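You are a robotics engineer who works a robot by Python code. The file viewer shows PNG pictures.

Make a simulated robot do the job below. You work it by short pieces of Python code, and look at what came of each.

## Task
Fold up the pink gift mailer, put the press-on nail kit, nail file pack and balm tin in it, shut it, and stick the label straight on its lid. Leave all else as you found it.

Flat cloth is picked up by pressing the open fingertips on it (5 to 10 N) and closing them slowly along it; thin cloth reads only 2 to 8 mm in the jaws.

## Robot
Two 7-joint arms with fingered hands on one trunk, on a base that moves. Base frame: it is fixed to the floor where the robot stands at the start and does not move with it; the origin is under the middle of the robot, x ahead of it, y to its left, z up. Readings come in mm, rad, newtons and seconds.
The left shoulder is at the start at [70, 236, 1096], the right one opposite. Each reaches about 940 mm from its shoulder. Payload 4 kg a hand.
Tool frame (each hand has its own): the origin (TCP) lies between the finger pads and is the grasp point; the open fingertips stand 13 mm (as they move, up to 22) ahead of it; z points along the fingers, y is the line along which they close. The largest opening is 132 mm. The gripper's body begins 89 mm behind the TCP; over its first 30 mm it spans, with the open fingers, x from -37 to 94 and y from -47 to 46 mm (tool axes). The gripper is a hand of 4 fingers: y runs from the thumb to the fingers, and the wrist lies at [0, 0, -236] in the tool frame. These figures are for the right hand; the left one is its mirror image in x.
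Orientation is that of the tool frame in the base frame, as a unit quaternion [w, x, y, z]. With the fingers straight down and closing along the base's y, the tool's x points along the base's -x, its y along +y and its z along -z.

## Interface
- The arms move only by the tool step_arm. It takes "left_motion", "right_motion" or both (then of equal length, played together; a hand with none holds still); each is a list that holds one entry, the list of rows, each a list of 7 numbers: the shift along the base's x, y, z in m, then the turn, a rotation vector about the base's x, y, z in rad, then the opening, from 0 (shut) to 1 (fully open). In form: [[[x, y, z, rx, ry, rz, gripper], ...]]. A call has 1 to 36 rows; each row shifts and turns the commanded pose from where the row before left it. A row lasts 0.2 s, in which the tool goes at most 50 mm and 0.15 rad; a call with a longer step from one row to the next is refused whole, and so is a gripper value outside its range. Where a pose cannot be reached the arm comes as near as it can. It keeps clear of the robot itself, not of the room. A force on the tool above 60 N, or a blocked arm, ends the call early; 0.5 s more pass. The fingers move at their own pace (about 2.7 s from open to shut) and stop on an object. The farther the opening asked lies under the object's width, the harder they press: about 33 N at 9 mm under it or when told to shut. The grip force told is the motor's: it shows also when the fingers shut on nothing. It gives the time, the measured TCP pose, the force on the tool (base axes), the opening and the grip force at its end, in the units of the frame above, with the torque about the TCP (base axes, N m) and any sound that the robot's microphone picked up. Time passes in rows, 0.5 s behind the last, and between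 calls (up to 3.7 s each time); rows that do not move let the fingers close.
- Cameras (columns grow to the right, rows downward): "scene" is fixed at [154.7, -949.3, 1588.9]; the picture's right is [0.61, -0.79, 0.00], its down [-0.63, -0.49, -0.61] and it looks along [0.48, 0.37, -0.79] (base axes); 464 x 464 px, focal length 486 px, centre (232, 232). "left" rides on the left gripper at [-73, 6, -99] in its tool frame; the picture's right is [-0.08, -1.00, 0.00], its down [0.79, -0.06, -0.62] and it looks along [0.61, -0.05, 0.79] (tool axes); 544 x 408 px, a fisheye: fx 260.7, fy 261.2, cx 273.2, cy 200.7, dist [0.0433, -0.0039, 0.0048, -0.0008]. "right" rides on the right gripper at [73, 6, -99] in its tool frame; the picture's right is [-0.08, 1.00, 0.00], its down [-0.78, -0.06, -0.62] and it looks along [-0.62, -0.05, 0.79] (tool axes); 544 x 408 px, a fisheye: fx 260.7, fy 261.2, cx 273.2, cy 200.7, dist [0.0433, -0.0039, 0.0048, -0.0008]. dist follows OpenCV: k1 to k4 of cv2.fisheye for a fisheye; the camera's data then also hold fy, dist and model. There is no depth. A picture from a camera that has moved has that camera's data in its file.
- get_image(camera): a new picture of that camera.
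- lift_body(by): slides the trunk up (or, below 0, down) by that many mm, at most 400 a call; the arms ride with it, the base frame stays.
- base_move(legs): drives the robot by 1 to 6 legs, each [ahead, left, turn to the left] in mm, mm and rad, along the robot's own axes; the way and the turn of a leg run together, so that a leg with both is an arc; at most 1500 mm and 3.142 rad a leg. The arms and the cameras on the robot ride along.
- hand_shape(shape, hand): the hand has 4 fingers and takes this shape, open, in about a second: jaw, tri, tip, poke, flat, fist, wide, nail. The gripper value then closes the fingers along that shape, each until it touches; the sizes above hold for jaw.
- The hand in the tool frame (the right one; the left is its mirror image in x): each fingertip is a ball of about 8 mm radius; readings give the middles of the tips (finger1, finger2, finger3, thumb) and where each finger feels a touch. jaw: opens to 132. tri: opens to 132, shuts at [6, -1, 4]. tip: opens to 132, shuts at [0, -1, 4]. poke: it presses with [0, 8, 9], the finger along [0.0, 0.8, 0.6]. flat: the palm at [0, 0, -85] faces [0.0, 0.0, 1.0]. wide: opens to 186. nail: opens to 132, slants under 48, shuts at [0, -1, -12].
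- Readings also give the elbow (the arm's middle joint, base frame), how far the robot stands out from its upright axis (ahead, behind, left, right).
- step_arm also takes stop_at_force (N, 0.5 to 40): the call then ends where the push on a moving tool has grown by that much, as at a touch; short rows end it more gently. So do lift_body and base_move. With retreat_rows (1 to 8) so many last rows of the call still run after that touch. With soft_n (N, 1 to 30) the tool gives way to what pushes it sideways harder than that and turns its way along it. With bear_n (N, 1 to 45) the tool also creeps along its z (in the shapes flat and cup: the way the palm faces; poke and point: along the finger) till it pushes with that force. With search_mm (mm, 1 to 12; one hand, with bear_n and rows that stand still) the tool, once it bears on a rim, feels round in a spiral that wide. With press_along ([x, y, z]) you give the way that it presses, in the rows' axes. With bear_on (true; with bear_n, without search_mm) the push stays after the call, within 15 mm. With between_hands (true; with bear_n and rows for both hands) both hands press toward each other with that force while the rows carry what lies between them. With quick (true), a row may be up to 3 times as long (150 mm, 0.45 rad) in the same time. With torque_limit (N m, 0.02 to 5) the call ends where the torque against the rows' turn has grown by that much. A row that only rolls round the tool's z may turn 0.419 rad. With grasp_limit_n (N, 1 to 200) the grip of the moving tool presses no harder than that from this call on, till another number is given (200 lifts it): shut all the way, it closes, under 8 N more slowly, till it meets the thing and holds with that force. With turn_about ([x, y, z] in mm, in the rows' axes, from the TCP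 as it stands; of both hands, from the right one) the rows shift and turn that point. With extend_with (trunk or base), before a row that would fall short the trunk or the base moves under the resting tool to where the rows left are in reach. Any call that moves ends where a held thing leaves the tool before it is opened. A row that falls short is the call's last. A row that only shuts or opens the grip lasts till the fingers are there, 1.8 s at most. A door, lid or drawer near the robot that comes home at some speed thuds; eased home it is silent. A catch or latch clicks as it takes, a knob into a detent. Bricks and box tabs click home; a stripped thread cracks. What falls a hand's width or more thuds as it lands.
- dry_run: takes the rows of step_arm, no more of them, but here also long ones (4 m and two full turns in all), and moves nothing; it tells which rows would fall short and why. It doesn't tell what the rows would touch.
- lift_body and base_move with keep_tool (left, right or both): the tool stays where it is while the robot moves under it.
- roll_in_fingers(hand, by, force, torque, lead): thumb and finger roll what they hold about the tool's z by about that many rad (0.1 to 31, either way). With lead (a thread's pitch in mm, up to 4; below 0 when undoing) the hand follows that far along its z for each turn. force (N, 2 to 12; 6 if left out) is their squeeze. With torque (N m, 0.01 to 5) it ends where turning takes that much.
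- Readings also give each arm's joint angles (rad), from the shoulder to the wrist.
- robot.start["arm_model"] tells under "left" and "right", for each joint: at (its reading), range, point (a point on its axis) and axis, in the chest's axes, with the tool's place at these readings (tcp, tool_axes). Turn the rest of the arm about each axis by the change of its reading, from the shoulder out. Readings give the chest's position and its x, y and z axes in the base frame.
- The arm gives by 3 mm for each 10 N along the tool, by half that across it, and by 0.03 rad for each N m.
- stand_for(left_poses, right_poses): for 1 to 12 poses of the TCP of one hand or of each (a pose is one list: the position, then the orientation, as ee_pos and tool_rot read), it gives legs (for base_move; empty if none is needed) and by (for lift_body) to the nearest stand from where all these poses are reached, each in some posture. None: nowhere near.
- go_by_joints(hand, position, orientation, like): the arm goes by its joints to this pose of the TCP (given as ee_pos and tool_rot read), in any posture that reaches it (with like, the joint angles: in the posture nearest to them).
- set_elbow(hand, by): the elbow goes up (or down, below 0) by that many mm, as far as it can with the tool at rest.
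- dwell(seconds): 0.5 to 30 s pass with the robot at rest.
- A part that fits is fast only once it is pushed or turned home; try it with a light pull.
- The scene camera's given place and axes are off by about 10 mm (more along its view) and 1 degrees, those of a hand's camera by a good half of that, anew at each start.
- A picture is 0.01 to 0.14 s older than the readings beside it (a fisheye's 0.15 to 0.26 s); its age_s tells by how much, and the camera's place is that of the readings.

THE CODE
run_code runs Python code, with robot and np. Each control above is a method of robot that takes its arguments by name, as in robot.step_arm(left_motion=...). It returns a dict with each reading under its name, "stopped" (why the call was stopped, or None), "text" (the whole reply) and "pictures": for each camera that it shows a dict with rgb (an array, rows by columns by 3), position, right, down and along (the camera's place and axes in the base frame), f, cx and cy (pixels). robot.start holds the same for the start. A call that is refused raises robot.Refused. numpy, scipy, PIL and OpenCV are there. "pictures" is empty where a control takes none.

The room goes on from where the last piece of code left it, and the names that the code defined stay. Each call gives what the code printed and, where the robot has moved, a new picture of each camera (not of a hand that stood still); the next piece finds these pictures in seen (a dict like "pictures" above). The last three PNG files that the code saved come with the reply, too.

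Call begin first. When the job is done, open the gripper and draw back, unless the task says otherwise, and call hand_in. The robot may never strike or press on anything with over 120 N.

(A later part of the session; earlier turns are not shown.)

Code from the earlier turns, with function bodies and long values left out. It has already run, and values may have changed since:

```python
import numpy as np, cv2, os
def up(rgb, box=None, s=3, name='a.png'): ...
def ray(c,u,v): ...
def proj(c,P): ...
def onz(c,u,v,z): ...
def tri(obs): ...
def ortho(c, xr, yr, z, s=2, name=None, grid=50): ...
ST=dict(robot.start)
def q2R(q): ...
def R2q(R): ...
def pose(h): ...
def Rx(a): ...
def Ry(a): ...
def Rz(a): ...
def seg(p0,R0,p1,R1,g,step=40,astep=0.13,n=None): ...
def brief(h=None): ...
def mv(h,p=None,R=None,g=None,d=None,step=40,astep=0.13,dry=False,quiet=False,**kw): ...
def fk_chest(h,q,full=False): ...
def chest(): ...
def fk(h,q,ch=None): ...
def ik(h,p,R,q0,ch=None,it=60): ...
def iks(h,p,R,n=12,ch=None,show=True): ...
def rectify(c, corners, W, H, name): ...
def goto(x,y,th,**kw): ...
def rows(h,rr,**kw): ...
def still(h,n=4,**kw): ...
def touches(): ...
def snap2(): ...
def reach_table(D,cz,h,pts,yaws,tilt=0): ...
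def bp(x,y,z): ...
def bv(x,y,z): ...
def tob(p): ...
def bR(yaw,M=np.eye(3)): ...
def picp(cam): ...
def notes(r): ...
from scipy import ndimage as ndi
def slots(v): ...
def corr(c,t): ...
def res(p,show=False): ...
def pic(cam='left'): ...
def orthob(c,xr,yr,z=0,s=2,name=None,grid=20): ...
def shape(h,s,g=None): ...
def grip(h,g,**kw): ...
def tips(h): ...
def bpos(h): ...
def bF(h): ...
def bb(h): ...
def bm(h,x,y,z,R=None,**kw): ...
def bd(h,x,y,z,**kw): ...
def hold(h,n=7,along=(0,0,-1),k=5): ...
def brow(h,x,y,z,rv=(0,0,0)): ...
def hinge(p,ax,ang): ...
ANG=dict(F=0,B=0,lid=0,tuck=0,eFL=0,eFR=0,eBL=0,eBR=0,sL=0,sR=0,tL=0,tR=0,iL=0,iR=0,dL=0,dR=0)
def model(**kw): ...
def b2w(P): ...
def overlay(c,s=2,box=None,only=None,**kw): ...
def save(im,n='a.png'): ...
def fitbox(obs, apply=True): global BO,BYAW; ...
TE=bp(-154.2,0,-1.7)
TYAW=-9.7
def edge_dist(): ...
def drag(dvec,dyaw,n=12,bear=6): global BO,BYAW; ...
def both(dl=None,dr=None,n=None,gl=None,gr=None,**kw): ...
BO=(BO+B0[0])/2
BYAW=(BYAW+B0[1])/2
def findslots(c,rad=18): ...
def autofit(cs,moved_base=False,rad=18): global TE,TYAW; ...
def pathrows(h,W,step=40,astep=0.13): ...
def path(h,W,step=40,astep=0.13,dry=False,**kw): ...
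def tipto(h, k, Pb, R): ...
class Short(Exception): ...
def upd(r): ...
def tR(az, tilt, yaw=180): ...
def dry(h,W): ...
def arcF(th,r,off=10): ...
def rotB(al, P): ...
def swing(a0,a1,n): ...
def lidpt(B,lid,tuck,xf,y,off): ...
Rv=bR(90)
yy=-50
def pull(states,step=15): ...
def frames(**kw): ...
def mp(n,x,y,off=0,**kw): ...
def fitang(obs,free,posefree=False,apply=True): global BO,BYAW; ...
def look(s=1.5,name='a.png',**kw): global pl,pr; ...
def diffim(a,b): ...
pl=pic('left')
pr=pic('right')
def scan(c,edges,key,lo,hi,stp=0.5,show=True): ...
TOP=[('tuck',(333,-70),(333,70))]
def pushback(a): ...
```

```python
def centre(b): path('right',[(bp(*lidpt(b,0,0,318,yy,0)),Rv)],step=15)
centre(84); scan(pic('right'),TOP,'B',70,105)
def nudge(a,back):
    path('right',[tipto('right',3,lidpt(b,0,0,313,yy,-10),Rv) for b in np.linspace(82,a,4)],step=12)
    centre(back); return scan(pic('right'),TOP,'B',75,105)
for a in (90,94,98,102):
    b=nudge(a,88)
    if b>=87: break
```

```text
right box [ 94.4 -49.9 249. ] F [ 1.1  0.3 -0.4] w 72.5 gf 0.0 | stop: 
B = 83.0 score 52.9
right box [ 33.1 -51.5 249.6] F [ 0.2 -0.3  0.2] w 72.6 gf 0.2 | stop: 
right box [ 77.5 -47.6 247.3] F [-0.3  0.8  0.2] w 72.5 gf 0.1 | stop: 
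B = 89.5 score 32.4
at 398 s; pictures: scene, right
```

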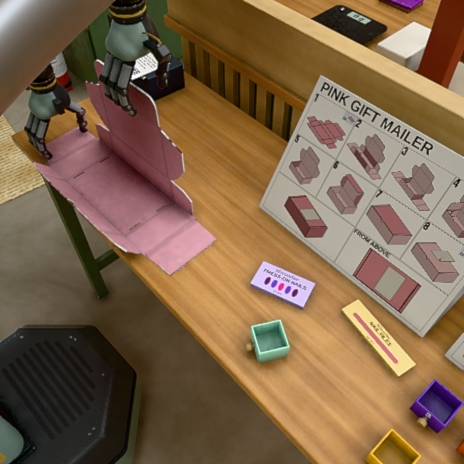

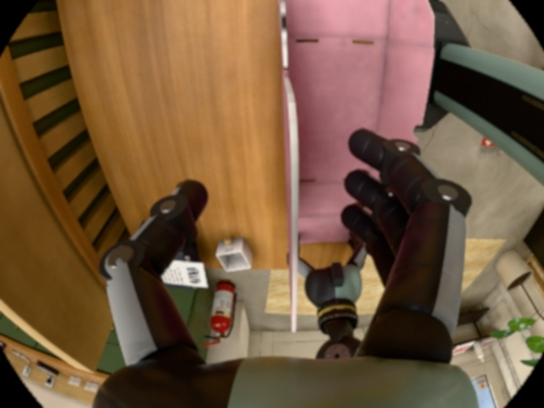

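```python
path('right',[tipto('right',1,lidpt(b,0,0,313,yy,9.5),Rv) for b in (92,89,87.3)],step=8); centre(88); ANG['B']=scan(pic('right'),TOP,'B',75,105); 
bd('right',0,0,45)
hold('left',30,k=6)
path('right',[(bp(-40,-30,290),Rv),(bp(-70,20,130),Rv)])
pr=pic('right'); pl=pic('left'); autofit([pr,pl])
FT=[('F',(-137,-100),(-137,-20)),('F',(-137,20),(-137,100))]
ANG['F']=scan(pr,FT,'F',30,80)
yy=35
def pushF(L,step=8):
    W=[]
    for th,t in L:
        x,z=arcF(th,54); W.append(tipto('right',1,(x,yy,z),tR(0,t,90)))
    path('right',W,step=step); still('right',3); bb('right')
path('right',[tipto('right',1,(-135,yy,75),tR(0,15,90)),tipto('right',1,(-128,yy,32),tR(0,20,90))],step=20)
pushF([(50,20),(70,12),(90,3),(105,0),(120,0)])
pr=pic('right'); pl=pic('left'); autofit([pr,pl]); scan(pr,FT,'F',90,140); look(F=120)
```

```text
right box [115.4 -49.7 250.9] F [1.  0.3 0. ] w 72.5 gf 0.1 | stop: 
right box [ 75.4 -49.3 250. ] F [-0.3  0.6  0.4] w 72.5 gf 0.1 | stop: 
B = 87.0 score 36.2
right box [ 75.7 -50.1 292.9] F [-0.5  0.4 -0.6] w 72.5 gf 0.1 | stop: 
left box [ -1.  226.2  13.9] F [-0.1  2.8 28.9] w 91.9 gf 0.0 | stop: 
right box [-70.7  20.3 130.6] F [-0.3 -0.   0.6] w 72.5 gf 0.1 | stop: 
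slots [(-36.4, 106.8), (-36.4, 106.8)]
box [ 569.48 -281.21  -15.58] res [-1.  -0.2 -0.7 -0.3]
edge dist 80.9
F = 34.0 score 1.3
right box [-87.8  36.6  52.7] F [ 0.   0.  -0.6] w 72.5 gf 0.1 | stop: 
right box [-5.4 38.4 57.6] F [-4.4  1.9  0.2] w 73.5 gf 0.0 | stop: 
right box [-5.2 36.6 58.3] F [-4.3  1.6 -0. ] w 72.4 gf 0.1 | stop: 
slots [(-36.4, 106.8)]
F = 123.0 score 1.0
at 411 s; pictures: scene, right, a.png
```

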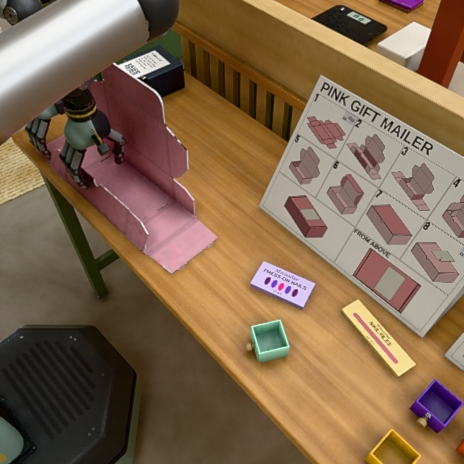

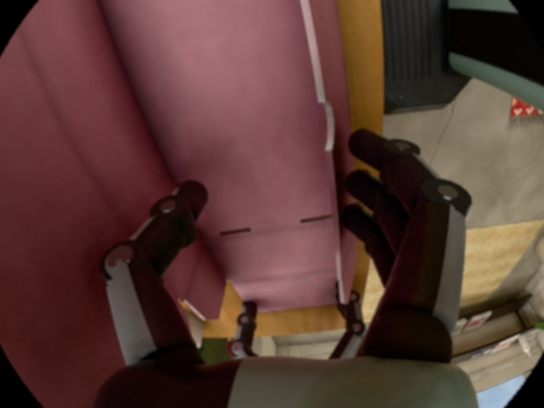

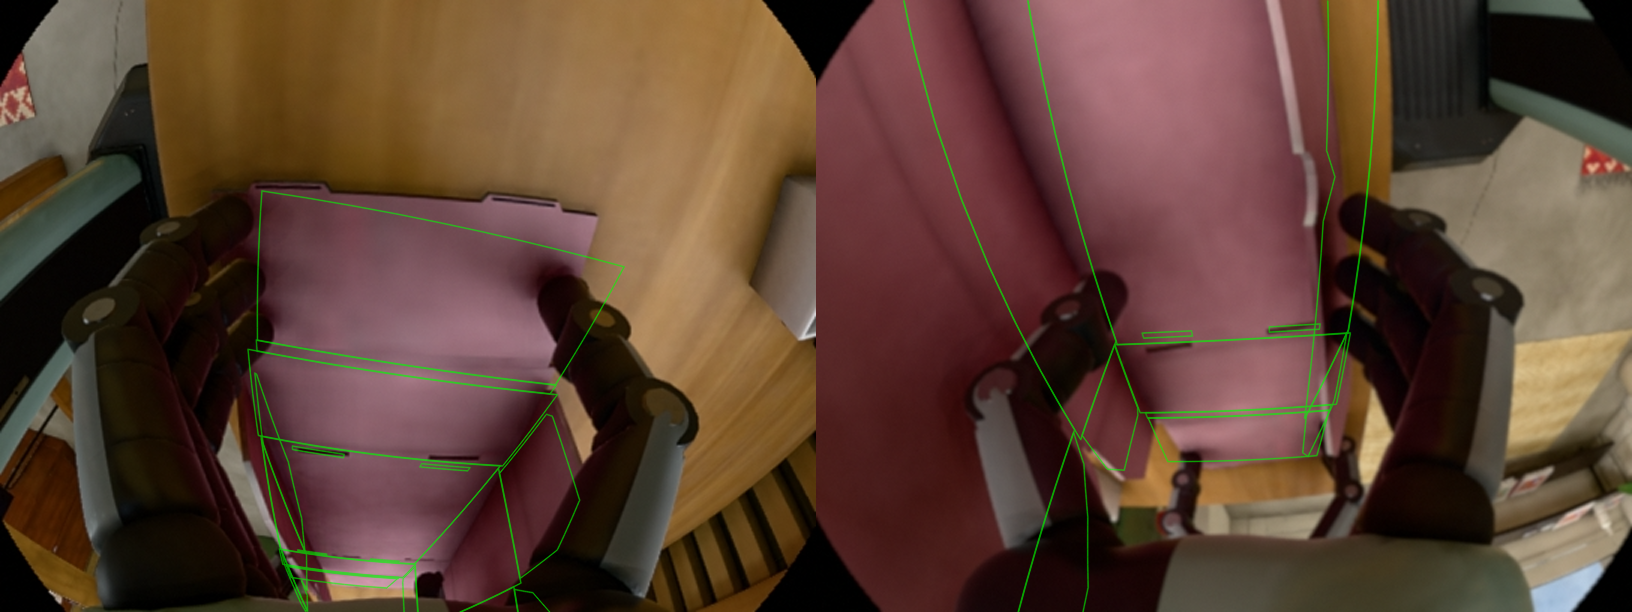

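```python
def autofit(cs,moved_base=False,rad=18):
    global TE,TYAW
    o=sum([findslots(c,rad) for c in cs],[]); ks=set(x[3] for x in o); print('slots',len(o),len(ks))
    if len(set(k[1] for k in ks))<2: print('NO FIT'); return False
    B,Y=BO.copy(),BYAW; fitbox(o)
    if moved_base: TE=BO+Rz(BYAW-Y)@(TE-B); TYAW+=BYAW-Y
    print('edge dist',round(edge_dist(),1)); return True
fitbox([(pr,235,232,(36.4,106.8,0)),(pr,316,219,(-36.4,106.8,0)),(pl,213,301,(-36.4,106.8,0)),(pl,302.5,304.5,(36.4,106.8,0)),(pl,228,371,(-36.4,-106.8,0)),(pl,275,373,(36.4,-106.8,0))])
ANG['F']=scan(pr,FT,'F',90,140); print(tips('right')); look()
```

```text
box [ 586.06 -278.33   -8.22] res [-0.5 -0.5  0.3  0.7  0.9 -0.6 -1.3  0.8 -0.7 -1.1  1.3 -0.6]
F = 112.0 score 7.4
[[-62.9  14.4  51.4]
 [-61.1  37.3  52.1]
 [-55.4  59.6  53.1]
 [ 28.8  25.7  54.8]]
at 411 s; pictures: a.png
```

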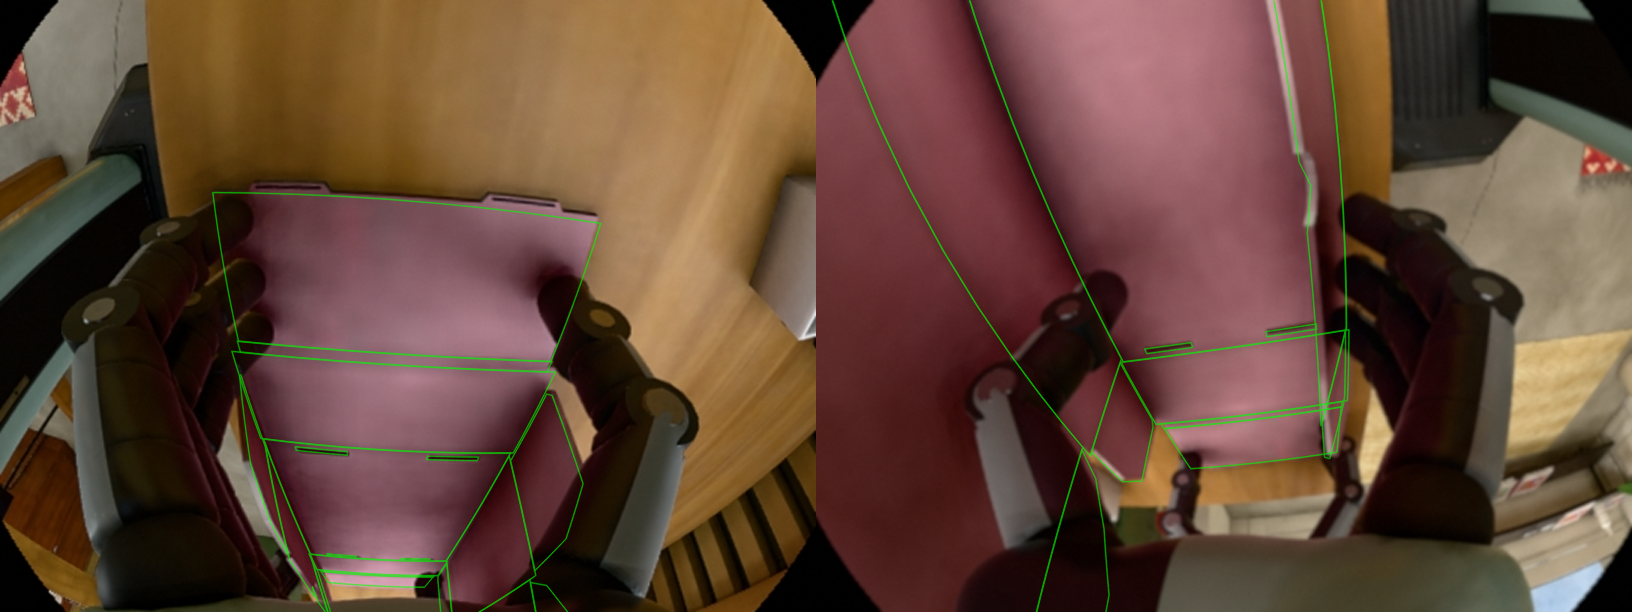

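```python
pushF([(116,0),(123,0)],step=5)
scan(pic('right'),FT,'F',100,140)
pushF([(110,0),(95,0),(75,5)])
pr=pic('right'); ANG['F']=scan(pr,FT,'F',70,110); look()
```

```text
right box [-3.4 35.2 57.5] F [-3.3 -0.1  0.3] w 72.3 gf 0.1 | stop: 
right box [-3.3 35.2 57.6] F [-4.1  0.6  0.1] w 71.9 gf 0.0 | stop: 
F = 120.5 score 6.1
right box [-46.6  33.4  58.6] F [ 0.1 -0.1  0.3] w 71.8 gf 0.1 | stop: 
right box [-46.4  33.2  58.5] F [-0.1 -0.  -0.4] w 72.0 gf 0.1 | stop: 
F = 86.5 score 8.7
at 417 s; pictures: scene, right, a.png
```

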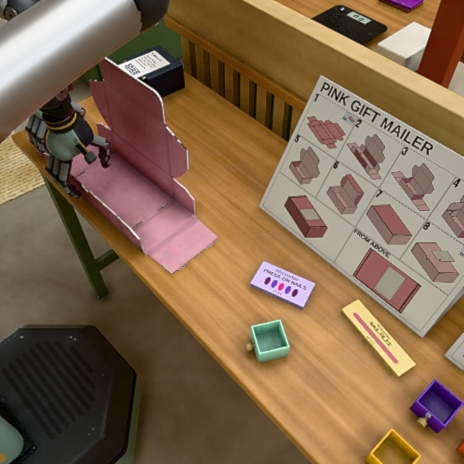

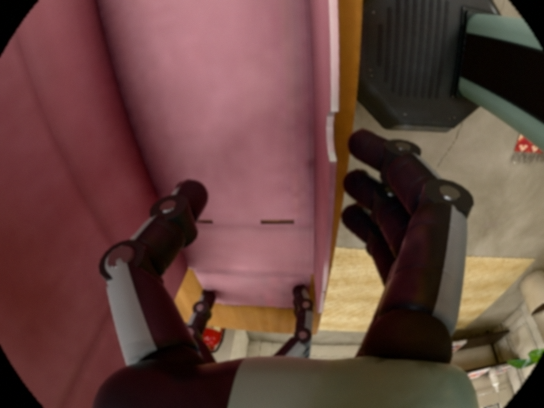

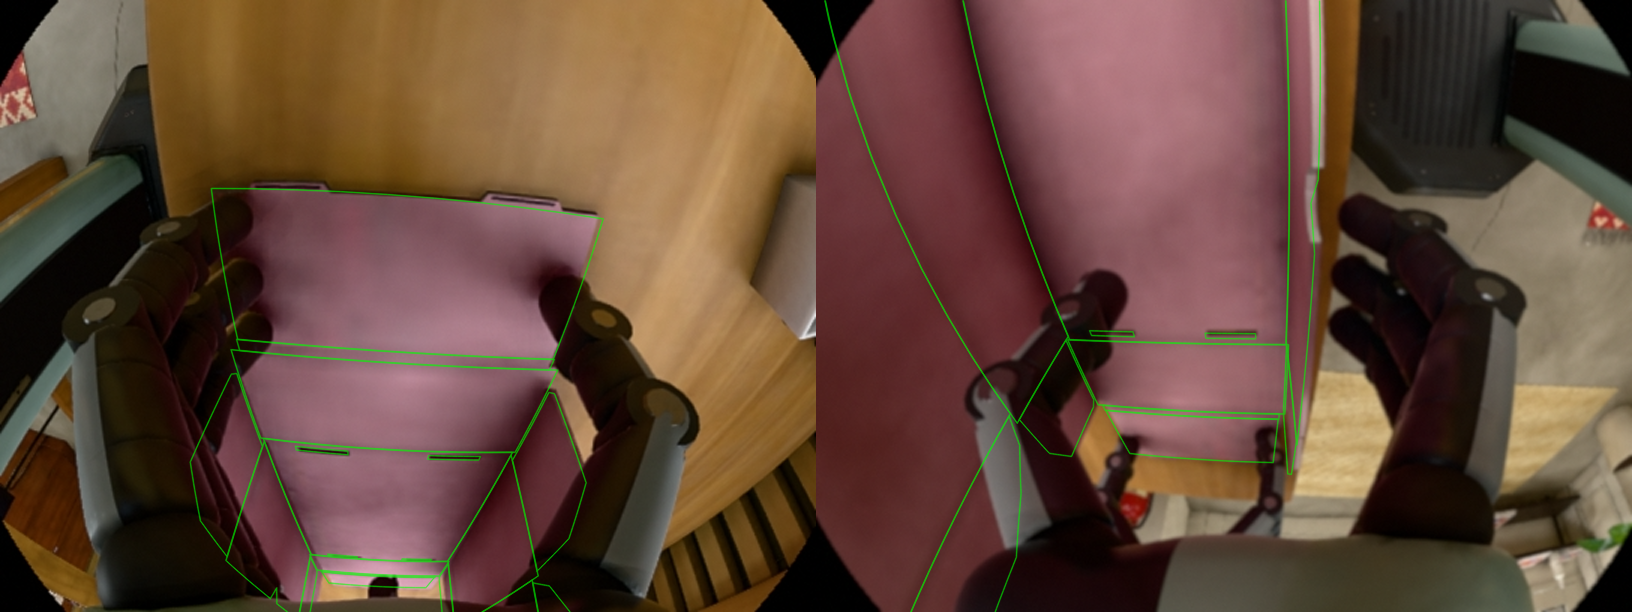

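```python
def earP(s,w,a,r=50,off=10,z=35):
    wall=ANG['B'] if w>0 else ANG['F']; a=np.radians(a)
    hx=w*(68.5+z/np.tan(np.radians(wall)))
    return np.array([hx-w*r*np.sin(a)+w*off*np.cos(a), s*(110.5+r*np.cos(a)+off*np.sin(a)), z])
def lead(h,R,w):
    # index of the outer finger that lies farthest toward -w*x
    t=[tob(BO+R@np.array(ST[h+'_fingertips'][k]))[0] for k in (0,2)]
    return (0,2)[int(np.argmin([w*v for v in t]))]
bd('right',-5,0,70)
path('right',[(bp(-70,-100,140),Rv)]); grip('right',0.0,grasp_limit_n=12); print(ST['right_fingertips'])
Re=tR(90,50,90); Rb=tR(78,50,90)
kF=lead('right',Re,-1); kB=lead('right',Rb,1); print(kF,kB)
W0=[(bp(-80,-190,110),tR(90,25,90)),tipto('right',kF,earP(-1,-1,-12,52)+[0,-20,30],Re),tipto('right',kF,earP(-1,-1,-12,52),Re)]
dry('right',W0+[tipto('right',kF,earP(-1,-1,85),Re),(bp(0,-200,40),Re),tipto('right',kB,earP(-1,1,-12,52),Rb),tipto('right',kB,earP(-1,1,85),Re),(bp(0,-95,35),Re)])
```

```text
right box [-52.2  31.9 128.6] F [ 0.4 -0.9  0.3] w 72.0 gf 0.1 | stop: 
right box [-70.8 -98.8 139.8] F [-0.   0.1 -0.2] w 72.0 gf 0.1 | stop: 
[[22.8, 3.4, 5.0], [-0.1, 6.4, 5.4], [-23.4, 2.9, 4.6], [-0.2, -8.8, 4.6]]
0 2
13 | every row is in reach
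at 422 s; pictures: scene, right
```

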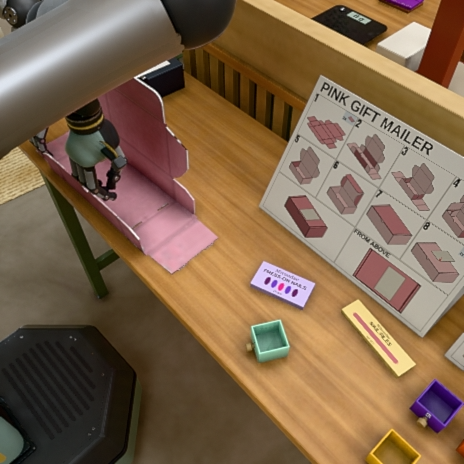

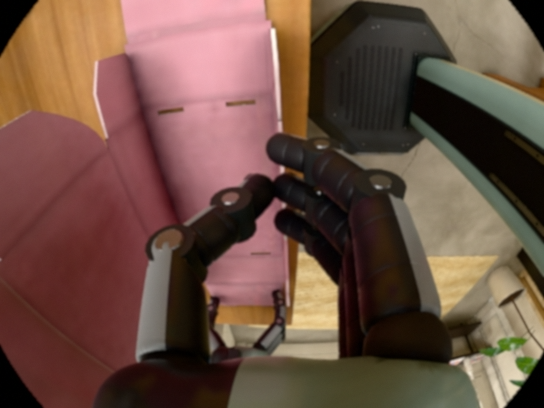

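```python
grip('right',0.0,grasp_limit_n=200); still('right',3); print(ST['right_fingertips'])
path('right',W0[:2],step=30); path('right',[tipto('right',kF,earP(-1,-1,-12,52),Re)],step=10,stop_at_force=4)
path('right',[tipto('right',kF,earP(-1,-1,a),Re) for a in (0,15,30,45,60,73,85)],step=8); still('right',3); bb('right')
look(name='a.png',eFR=85)
path('right',[tipto('right',kF,earP(-1,-1,a,50),Re) for a in (70,55,42)]+[(bp(-50,-205,40),Re)],step=12)
look(name='b.png',eFR=57)
```

```text
[[22.6, -7.2, 0.6], [-0.3, 10.7, 7.3], [-23.4, -7.0, -0.7], [-0.1, -0.4, -0.4]]
right box [-114.2 -181.1   69.4] F [ 0.2 -1.  -0.5] w 0.0 gf 32.7 | stop: 
right box [-113.4 -164.3   29. ] F [0.3 0.2 0.4] w 0.0 gf 32.5 | stop: 
right box [ -43.6 -127.9   35.3] F [ 1.1 -0.5  0.9] w 0.0 gf 4.8 | stop: 
right box [ -44.  -128.2   35.1] F [-0.  -0.8  0.3] w 0.0 gf 5.0 | stop: 
right box [ -50.5 -203.9   38. ] F [ 0.6 -0.2  0.2] w 0.0 gf 19.8 | stop:
at 439 s; pictures: scene, right, a.png, b.png
```

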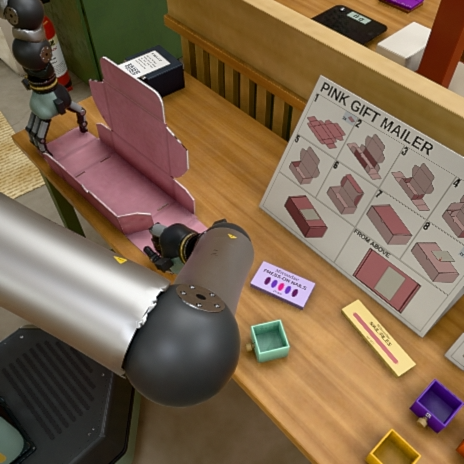

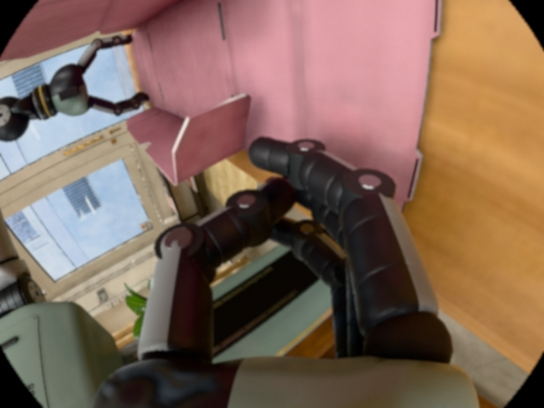

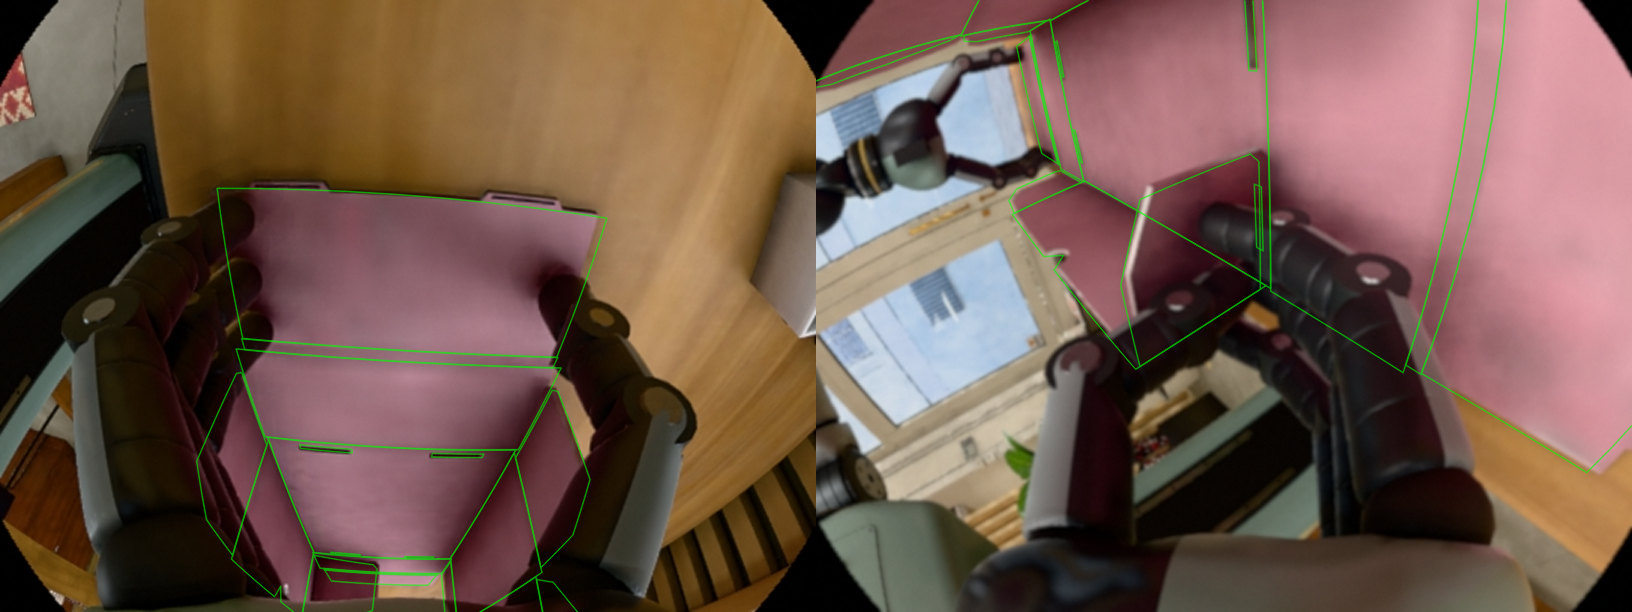

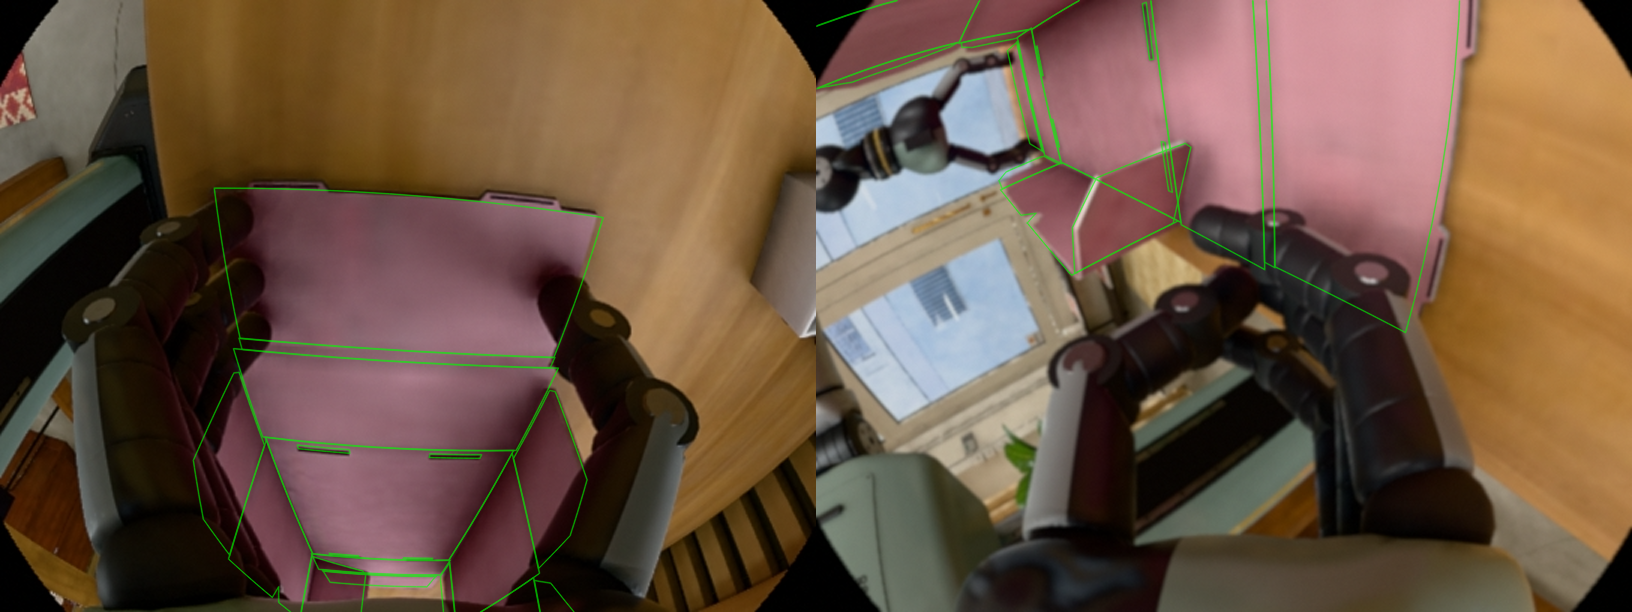

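```python
ANG['eFR']=57
grip('right',0.03); grip('right',0.0,grasp_limit_n=12); print(ST['right_fingertips'],ST['right_elbow'])
P=earP(-1,1,-10,50)
path('right',[tipto('right',kB,[P[0],-203,38],Rb)],step=25,stop_at_force=5)
path('right',[tipto('right',kB,P,Rb)],step=10,stop_at_force=4)
path('right',[tipto('right',kB,earP(-1,1,a),tR(78+12*min(1,a/60),50,90)) for a in (0,15,30,45,60,73,85)],step=8); still('right',3); bb('right')
path('right',[tipto('right',kB,earP(-1,1,a,50),Re) for a in (70,55,42)]+[(bp(40,-195,38),Re),(bp(0,-195,35),Re)],step=12)
print(ST['right_elbow']); look(eBR=57,B=92)
```

```text
[[23.0, 5.7, 4.6], [-0.3, 6.6, 5.9], [-22.1, 6.1, 5.7], [0.4, -8.5, 3.5]] [262.7, -796.8, 1213.3]
right box [ 113.4 -208.8   46.7] F [ 0.3  0.5 -0.8] w 0.2 gf 12.4 | stop: 
right box [ 108.4 -165.2   36.2] F [-0.6 -0.1  0. ] w 0.2 gf 11.9 | stop: 
right box [  42.5 -128.5   35.8] F [ 1.7 -1.6 -0.2] w 0.2 gf 8.9 | stop: 
right box [  42.6 -128.6   36. ] F [ 0.4 -0.9 -0. ] w 0.2 gf 12.0 | stop: 
right box [   0.6 -194.7   36.2] F [-0.   0.3 -0.8] w 0.2 gf 12.1 | stop: 
[305.4, -785.4, 1208.3]
at 461 s; pictures: scene, right, a.png
```

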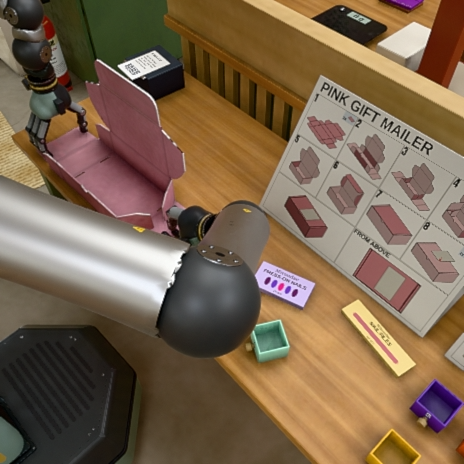

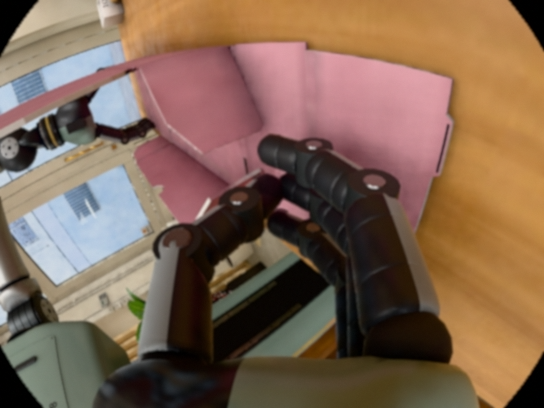

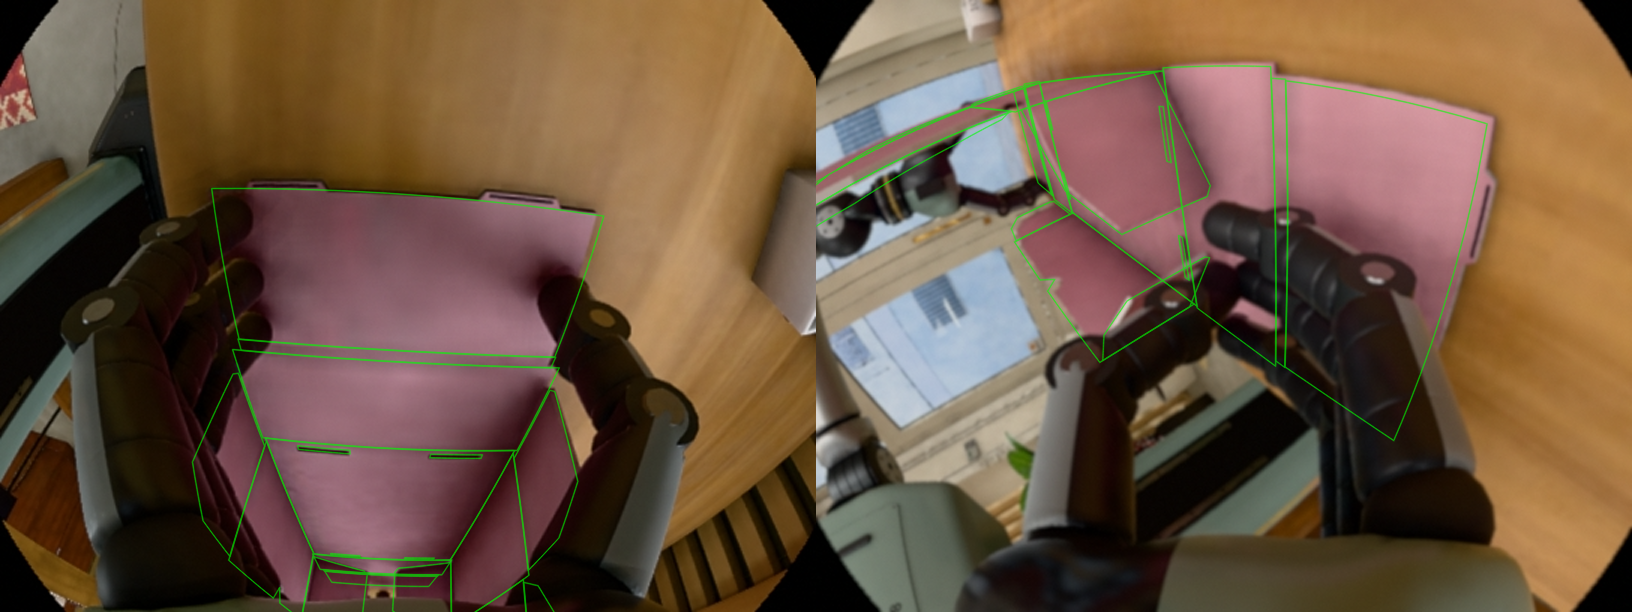

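```python
ANG.update(eBR=57,B=92)
def rowto(h,P,R):
    t=(np.array(ST[h+'_fingertips'][0])+np.array(ST[h+'_fingertips'][2]))/2
    return (bp(*P)-R@t,R)
R2=tR(90,55,90)
path('right',[rowto('right',(-1,-170,35),R2)],step=15)
path('right',[rowto('right',(-1,-93.5,35),R2)],step=5,stop_at_force=8); still('right',3); bb('right'); print(tips('right'),ST.get('right_touch'))
look(eBR=121,eFR=121,B=89,name='a.png')
path('right',[rowto('right',(-1,-165,35),R2)],step=6)
look(eBR=88,eFR=88,name='b.png')
```

```text
right box [  -1.1 -172.6   37.3] F [-0.8  0.2  0.1] w 0.2 gf 11.5 | stop: 
right box [ -1.2 -95.7  36.7] F [-0.3 -1.7  0.5] w 0.2 gf 10.2 | stop: 
right box [ -1.3 -95.9  36.3] F [-0.2 -1.5 -0.3] w 0.2 gf 11.8 | stop: 
[[ 22.2 -93.2  34.7]
 [ -1.  -94.6  24.8]
 [-23.9 -94.6  34.2]
 [ -1.8 -92.8  36.7]] [[27.8, -2.2, 12.2], None, [-28.0, -2.3, 11.7], None]
right box [  -0.6 -167.6   38.7] F [-0.2 -1.   0.1] w 0.2 gf 12.1 | stop:
at 473 s; pictures: scene, right, a.png, b.png
```

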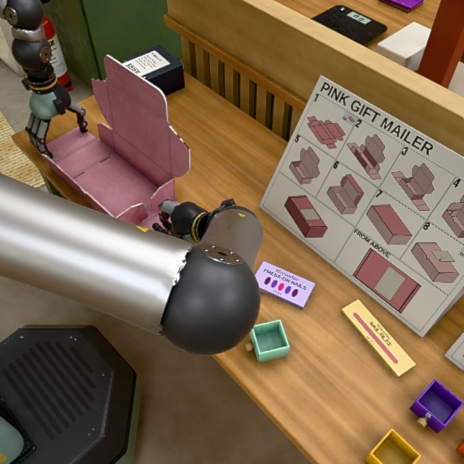

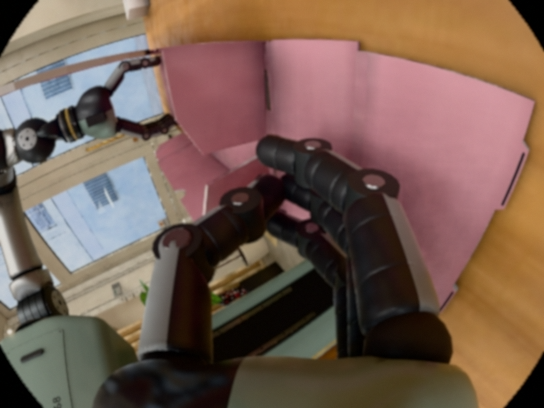

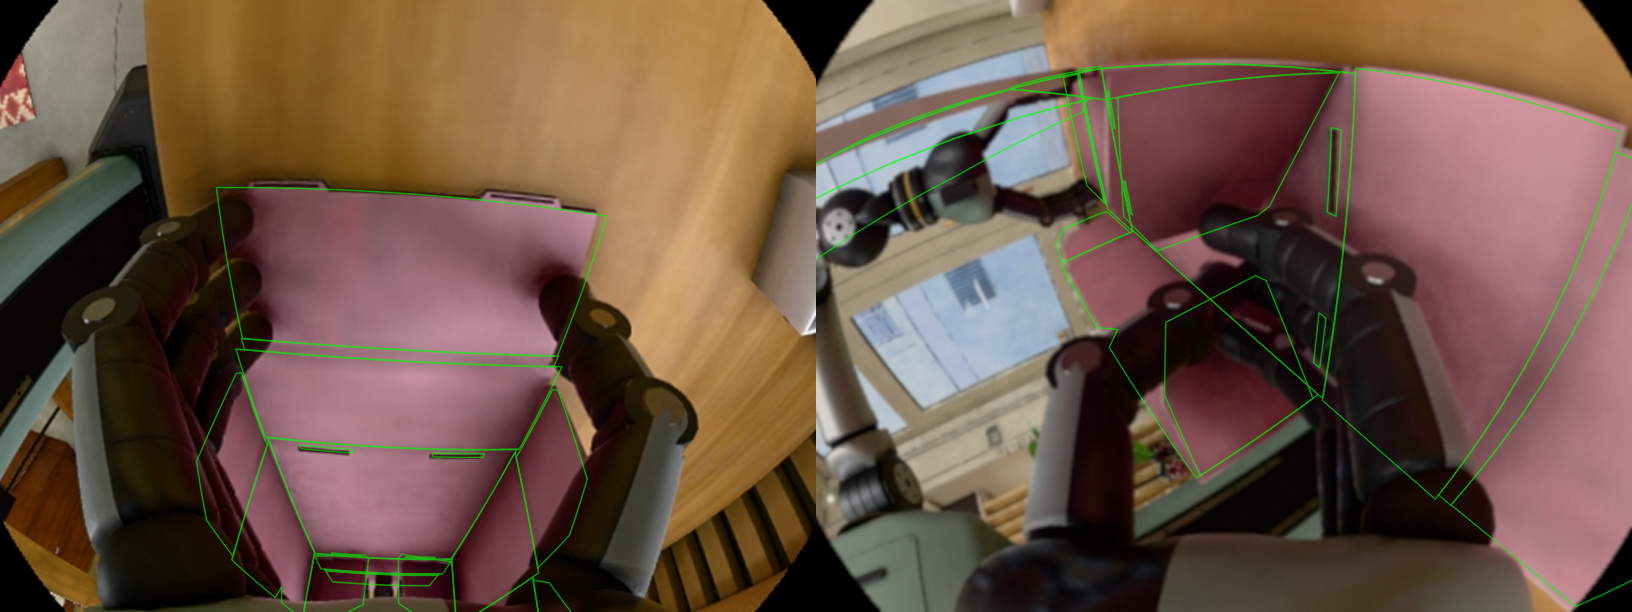

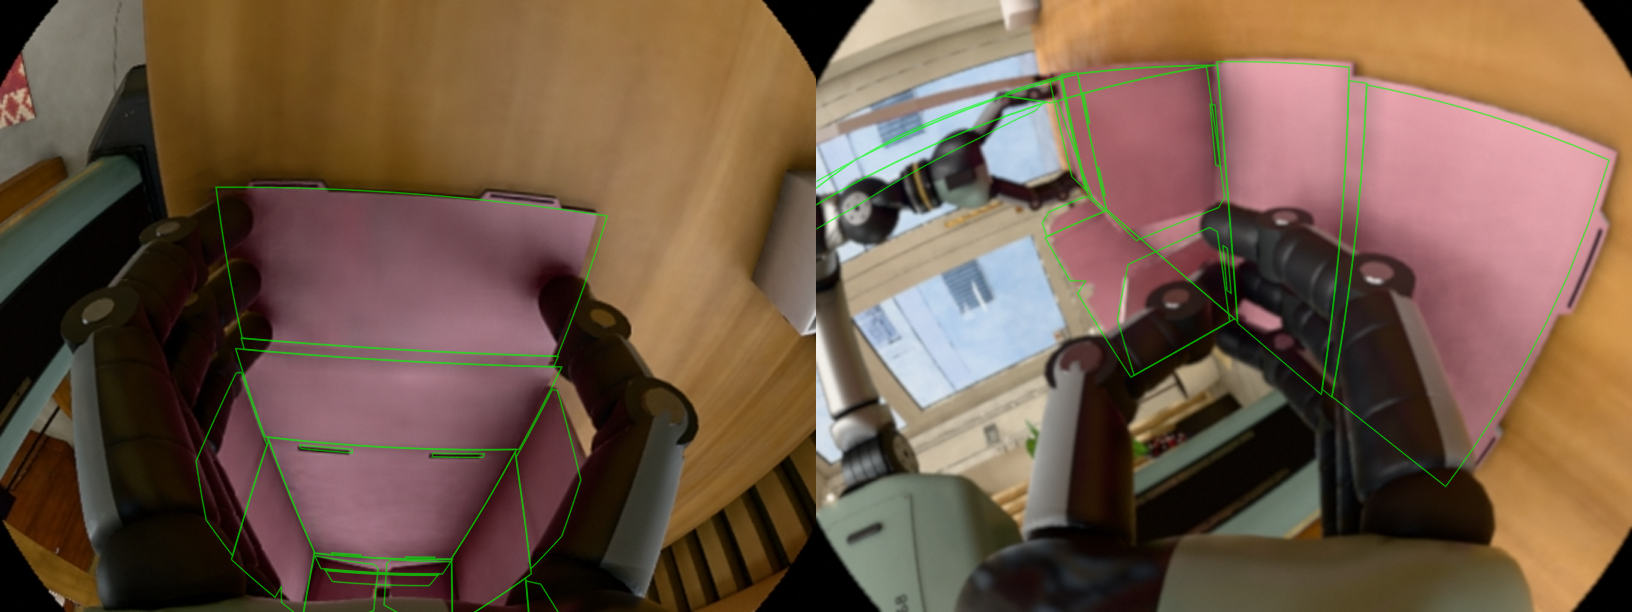

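```python
ANG.update(eBR=88,eFR=88,B=86)
path('right',[(bp(0,-215,70),tR(90,25,90)),(bp(0,-150,130),Rv)]); grip('right',1.0,grasp_limit_n=200)
bd('left',0,0,30); grip('left',1.0); bm('left',0,230,130,Rv)
pl=pic('left'); pr=pic('right'); autofit([pl,pr])
def earedges(n):
    w=1 if n[1]=='B' else -1; s=1 if n[2]=='L' else -1
    return [(n,(w*134,s*125),(w*132,s*150)),(n,(w*132,s*150),(w*119,s*175))]
ANG['B']=scan(pl,earedges('eBL'),'B',75,100); ANG['F']=scan(pr,FT,'F',70,100)
for n in('eFR','eBR'): ANG[n]=scan(pr,earedges(n),n,70,110)
look()
```

```text
right box [   1.2 -148.7  129.4] F [ 0.6 -0.   1.1] w 0.2 gf 12.5 | stop: 
left box [ -5.7 227.1  29. ] F [-0.3  0.2 -0.5] w 93.4 gf 0.0 | stop: 
left box [ -1.7 227.2 129.1] F [-0.3  0.2  0. ] w 131.5 gf 0.1 | stop: 
slots 2 2
NO FIT
B = 83.5 score 49.8
F = 82.5 score 7.6
eFR = 85.5 score 31.9
eBR = 87.5 score 34.2
at 484 s; pictures: scene, right, left, a.png
```

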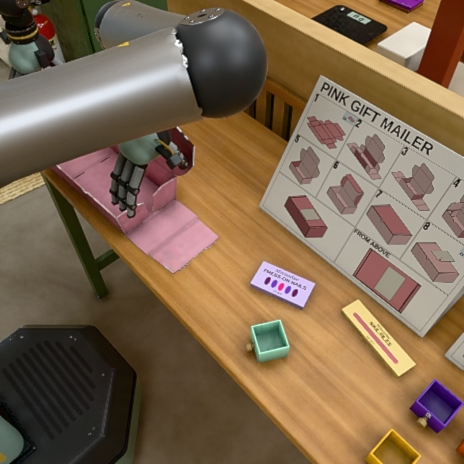

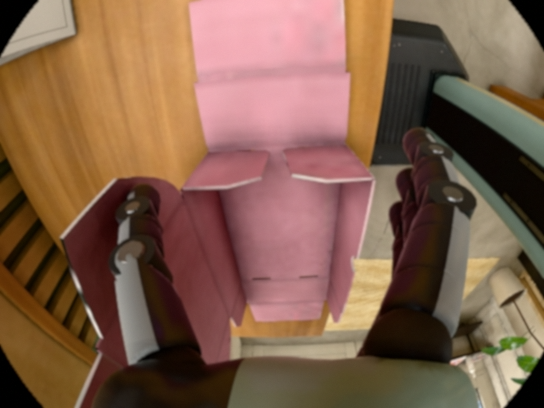

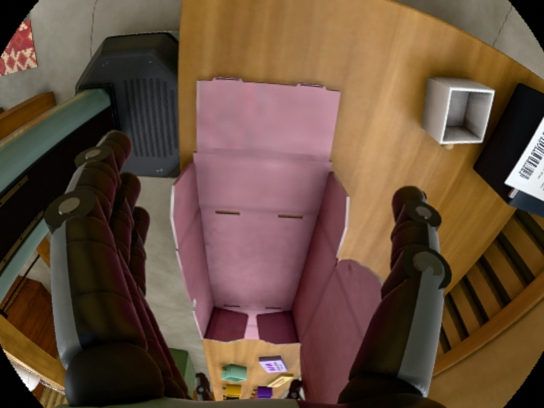

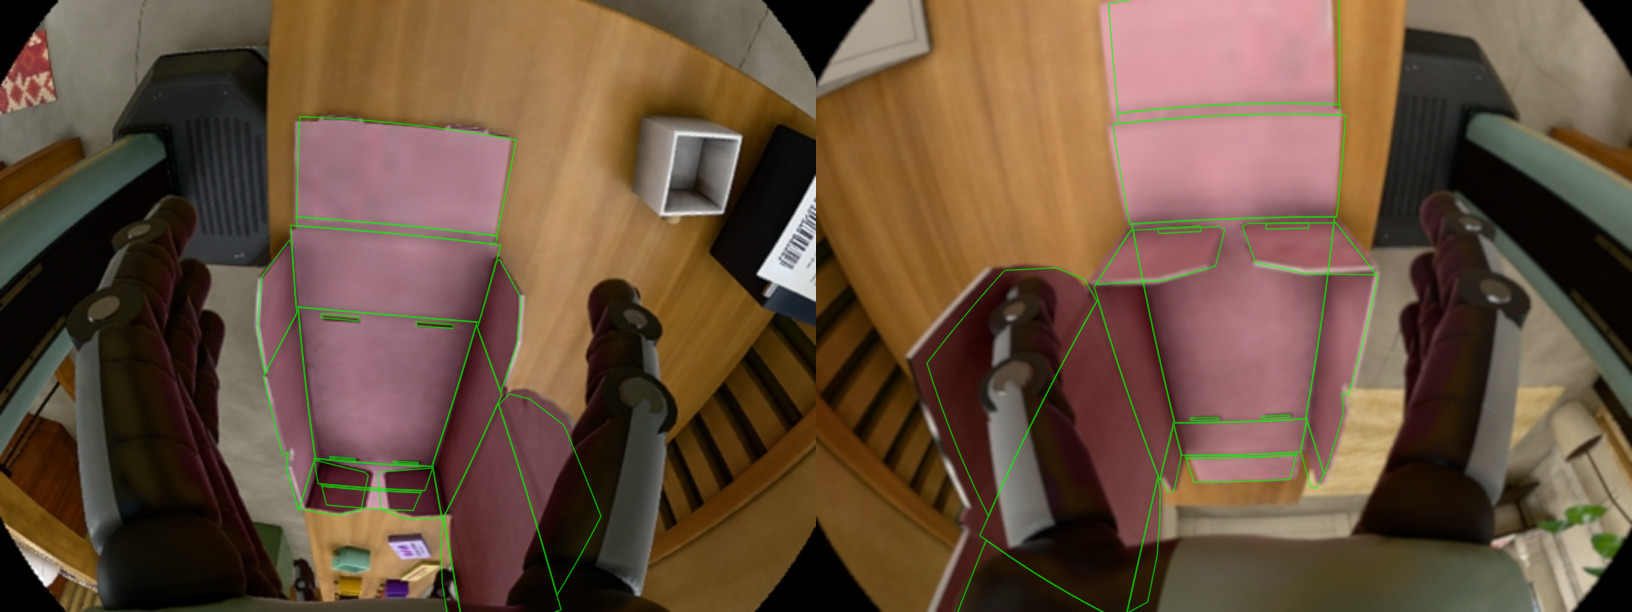

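```python
grip('right',0.7); bm('right',0,-226,120,Rv); bm('right',1,-226,50,Rv); bd('right',0,0,-45,step=5,stop_at_force=3); hold('right',28,k=12)
pl=pic('left'); 
fitbox([(pl,227.5,212.5,(-36.4,106.8,0)),(pl,290.5,216.5,(36.4,106.8,0)),(pl,197,81,(-63,253.5,0)),(pl,340.5,92,(63,253.5,0)),(pl,231,306,(-36.4,-106.8,0))])
ANG['B']=scan(pl,earedges('eBL'),'B',75,100); ANG['F']=scan(pl,earedges('eFL'),'F',70,100)
grip('left',0.03); grip('left',0.0,grasp_limit_n=12); print(ST['left_fingertips'])
Le=tR(-90,50,90); Lb=tR(-78,50,90); kF=lead('left',Le,-1); kB=lead('left',Lb,1); print(kF,kB)
W0=[(bp(-80,200,110),tR(-90,25,90)),tipto('left',kF,earP(1,-1,-12,52)+[0,20,30],Le)]
if dry('left',W0+[tipto('left',kF,earP(1,-1,-12,52),Le),tipto('left',kF,earP(1,-1,85),Le),(bp(0,200,40),Le),tipto('left',kB,earP(1,1,-12,52),Lb),tipto('left',kB,earP(1,1,85),Le),(bp(0,95,35),Le)]):
    path('left',W0,step=30); path('left',[tipto('left',kF,earP(1,-1,-12,52),Le)],step=10,stop_at_force=4)
    path('left',[tipto('left',kF,earP(1,-1,a),Le) for a in (0,15,30,45,60,73,85)],step=8); still('left',3); bb('left')
    path('left',[tipto('left',kF,earP(1,-1,a,50),Le) for a in (70,55,42)]+[(bp(-50,205,40),Le)],step=12)
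    look(eFL=57)
```

```text
right box [  -0.8 -224.   117.3] F [0.  0.  0.1] w 91.3 gf 0.1 | stop: 
right box [   1.3 -226.6   49.1] F [-0.4  0.5 -0.3] w 91.3 gf 0.1 | stop: 
right box [   0.3 -228.4   13.7] F [-0.7 -0.  -0.8] w 91.3 gf 0.1 | stop: stopped in row 9 (right hand): the force on the tool changed by as muc
right box [   0.9 -228.    13.6] F [-2.4 -4.2 25.5] w 93.2 gf 0.0 | stop: 
box [ 585.34 -280.74   -7.05] res [-0.1 -0.2 -0.4 -0.2  0.1 -0.1 -0.1  0.5  0.6 -0.7]
B = 81.0 score 49.4
F = 83.5 score 44.7
[[-23.4, 3.5, 4.2], [0.3, 7.0, 5.8], [22.5, 1.6, 4.3], [0.0, -5.6, 2.7]]
0 2
14 | every row is in reach
left box [-115.1  180.5   68.8] F [-0.3 -0.4 -0.6] w 0.0 gf 12.3 | stop: 
left box [-118.3  159.6   35.7] F [0.1 0.6 0. ] w 0.0 gf 12.6 | stop: 
left box [-48.9 127.1  37.6] F [0.2 2.1 0.8] w 0.0 gf 8.7 | stop: 
left box [-49.4 126.9  37.4] F [-0.2  1.7  1. ] w 0.0 gf 12.3 | stop: 
left box [-45.5 203.4  39. ] F [ 0.3 -0.6  0.4] w 0.0 gf 11.5 | stop:
at 513 s; pictures: scene, right, left, a.png
```

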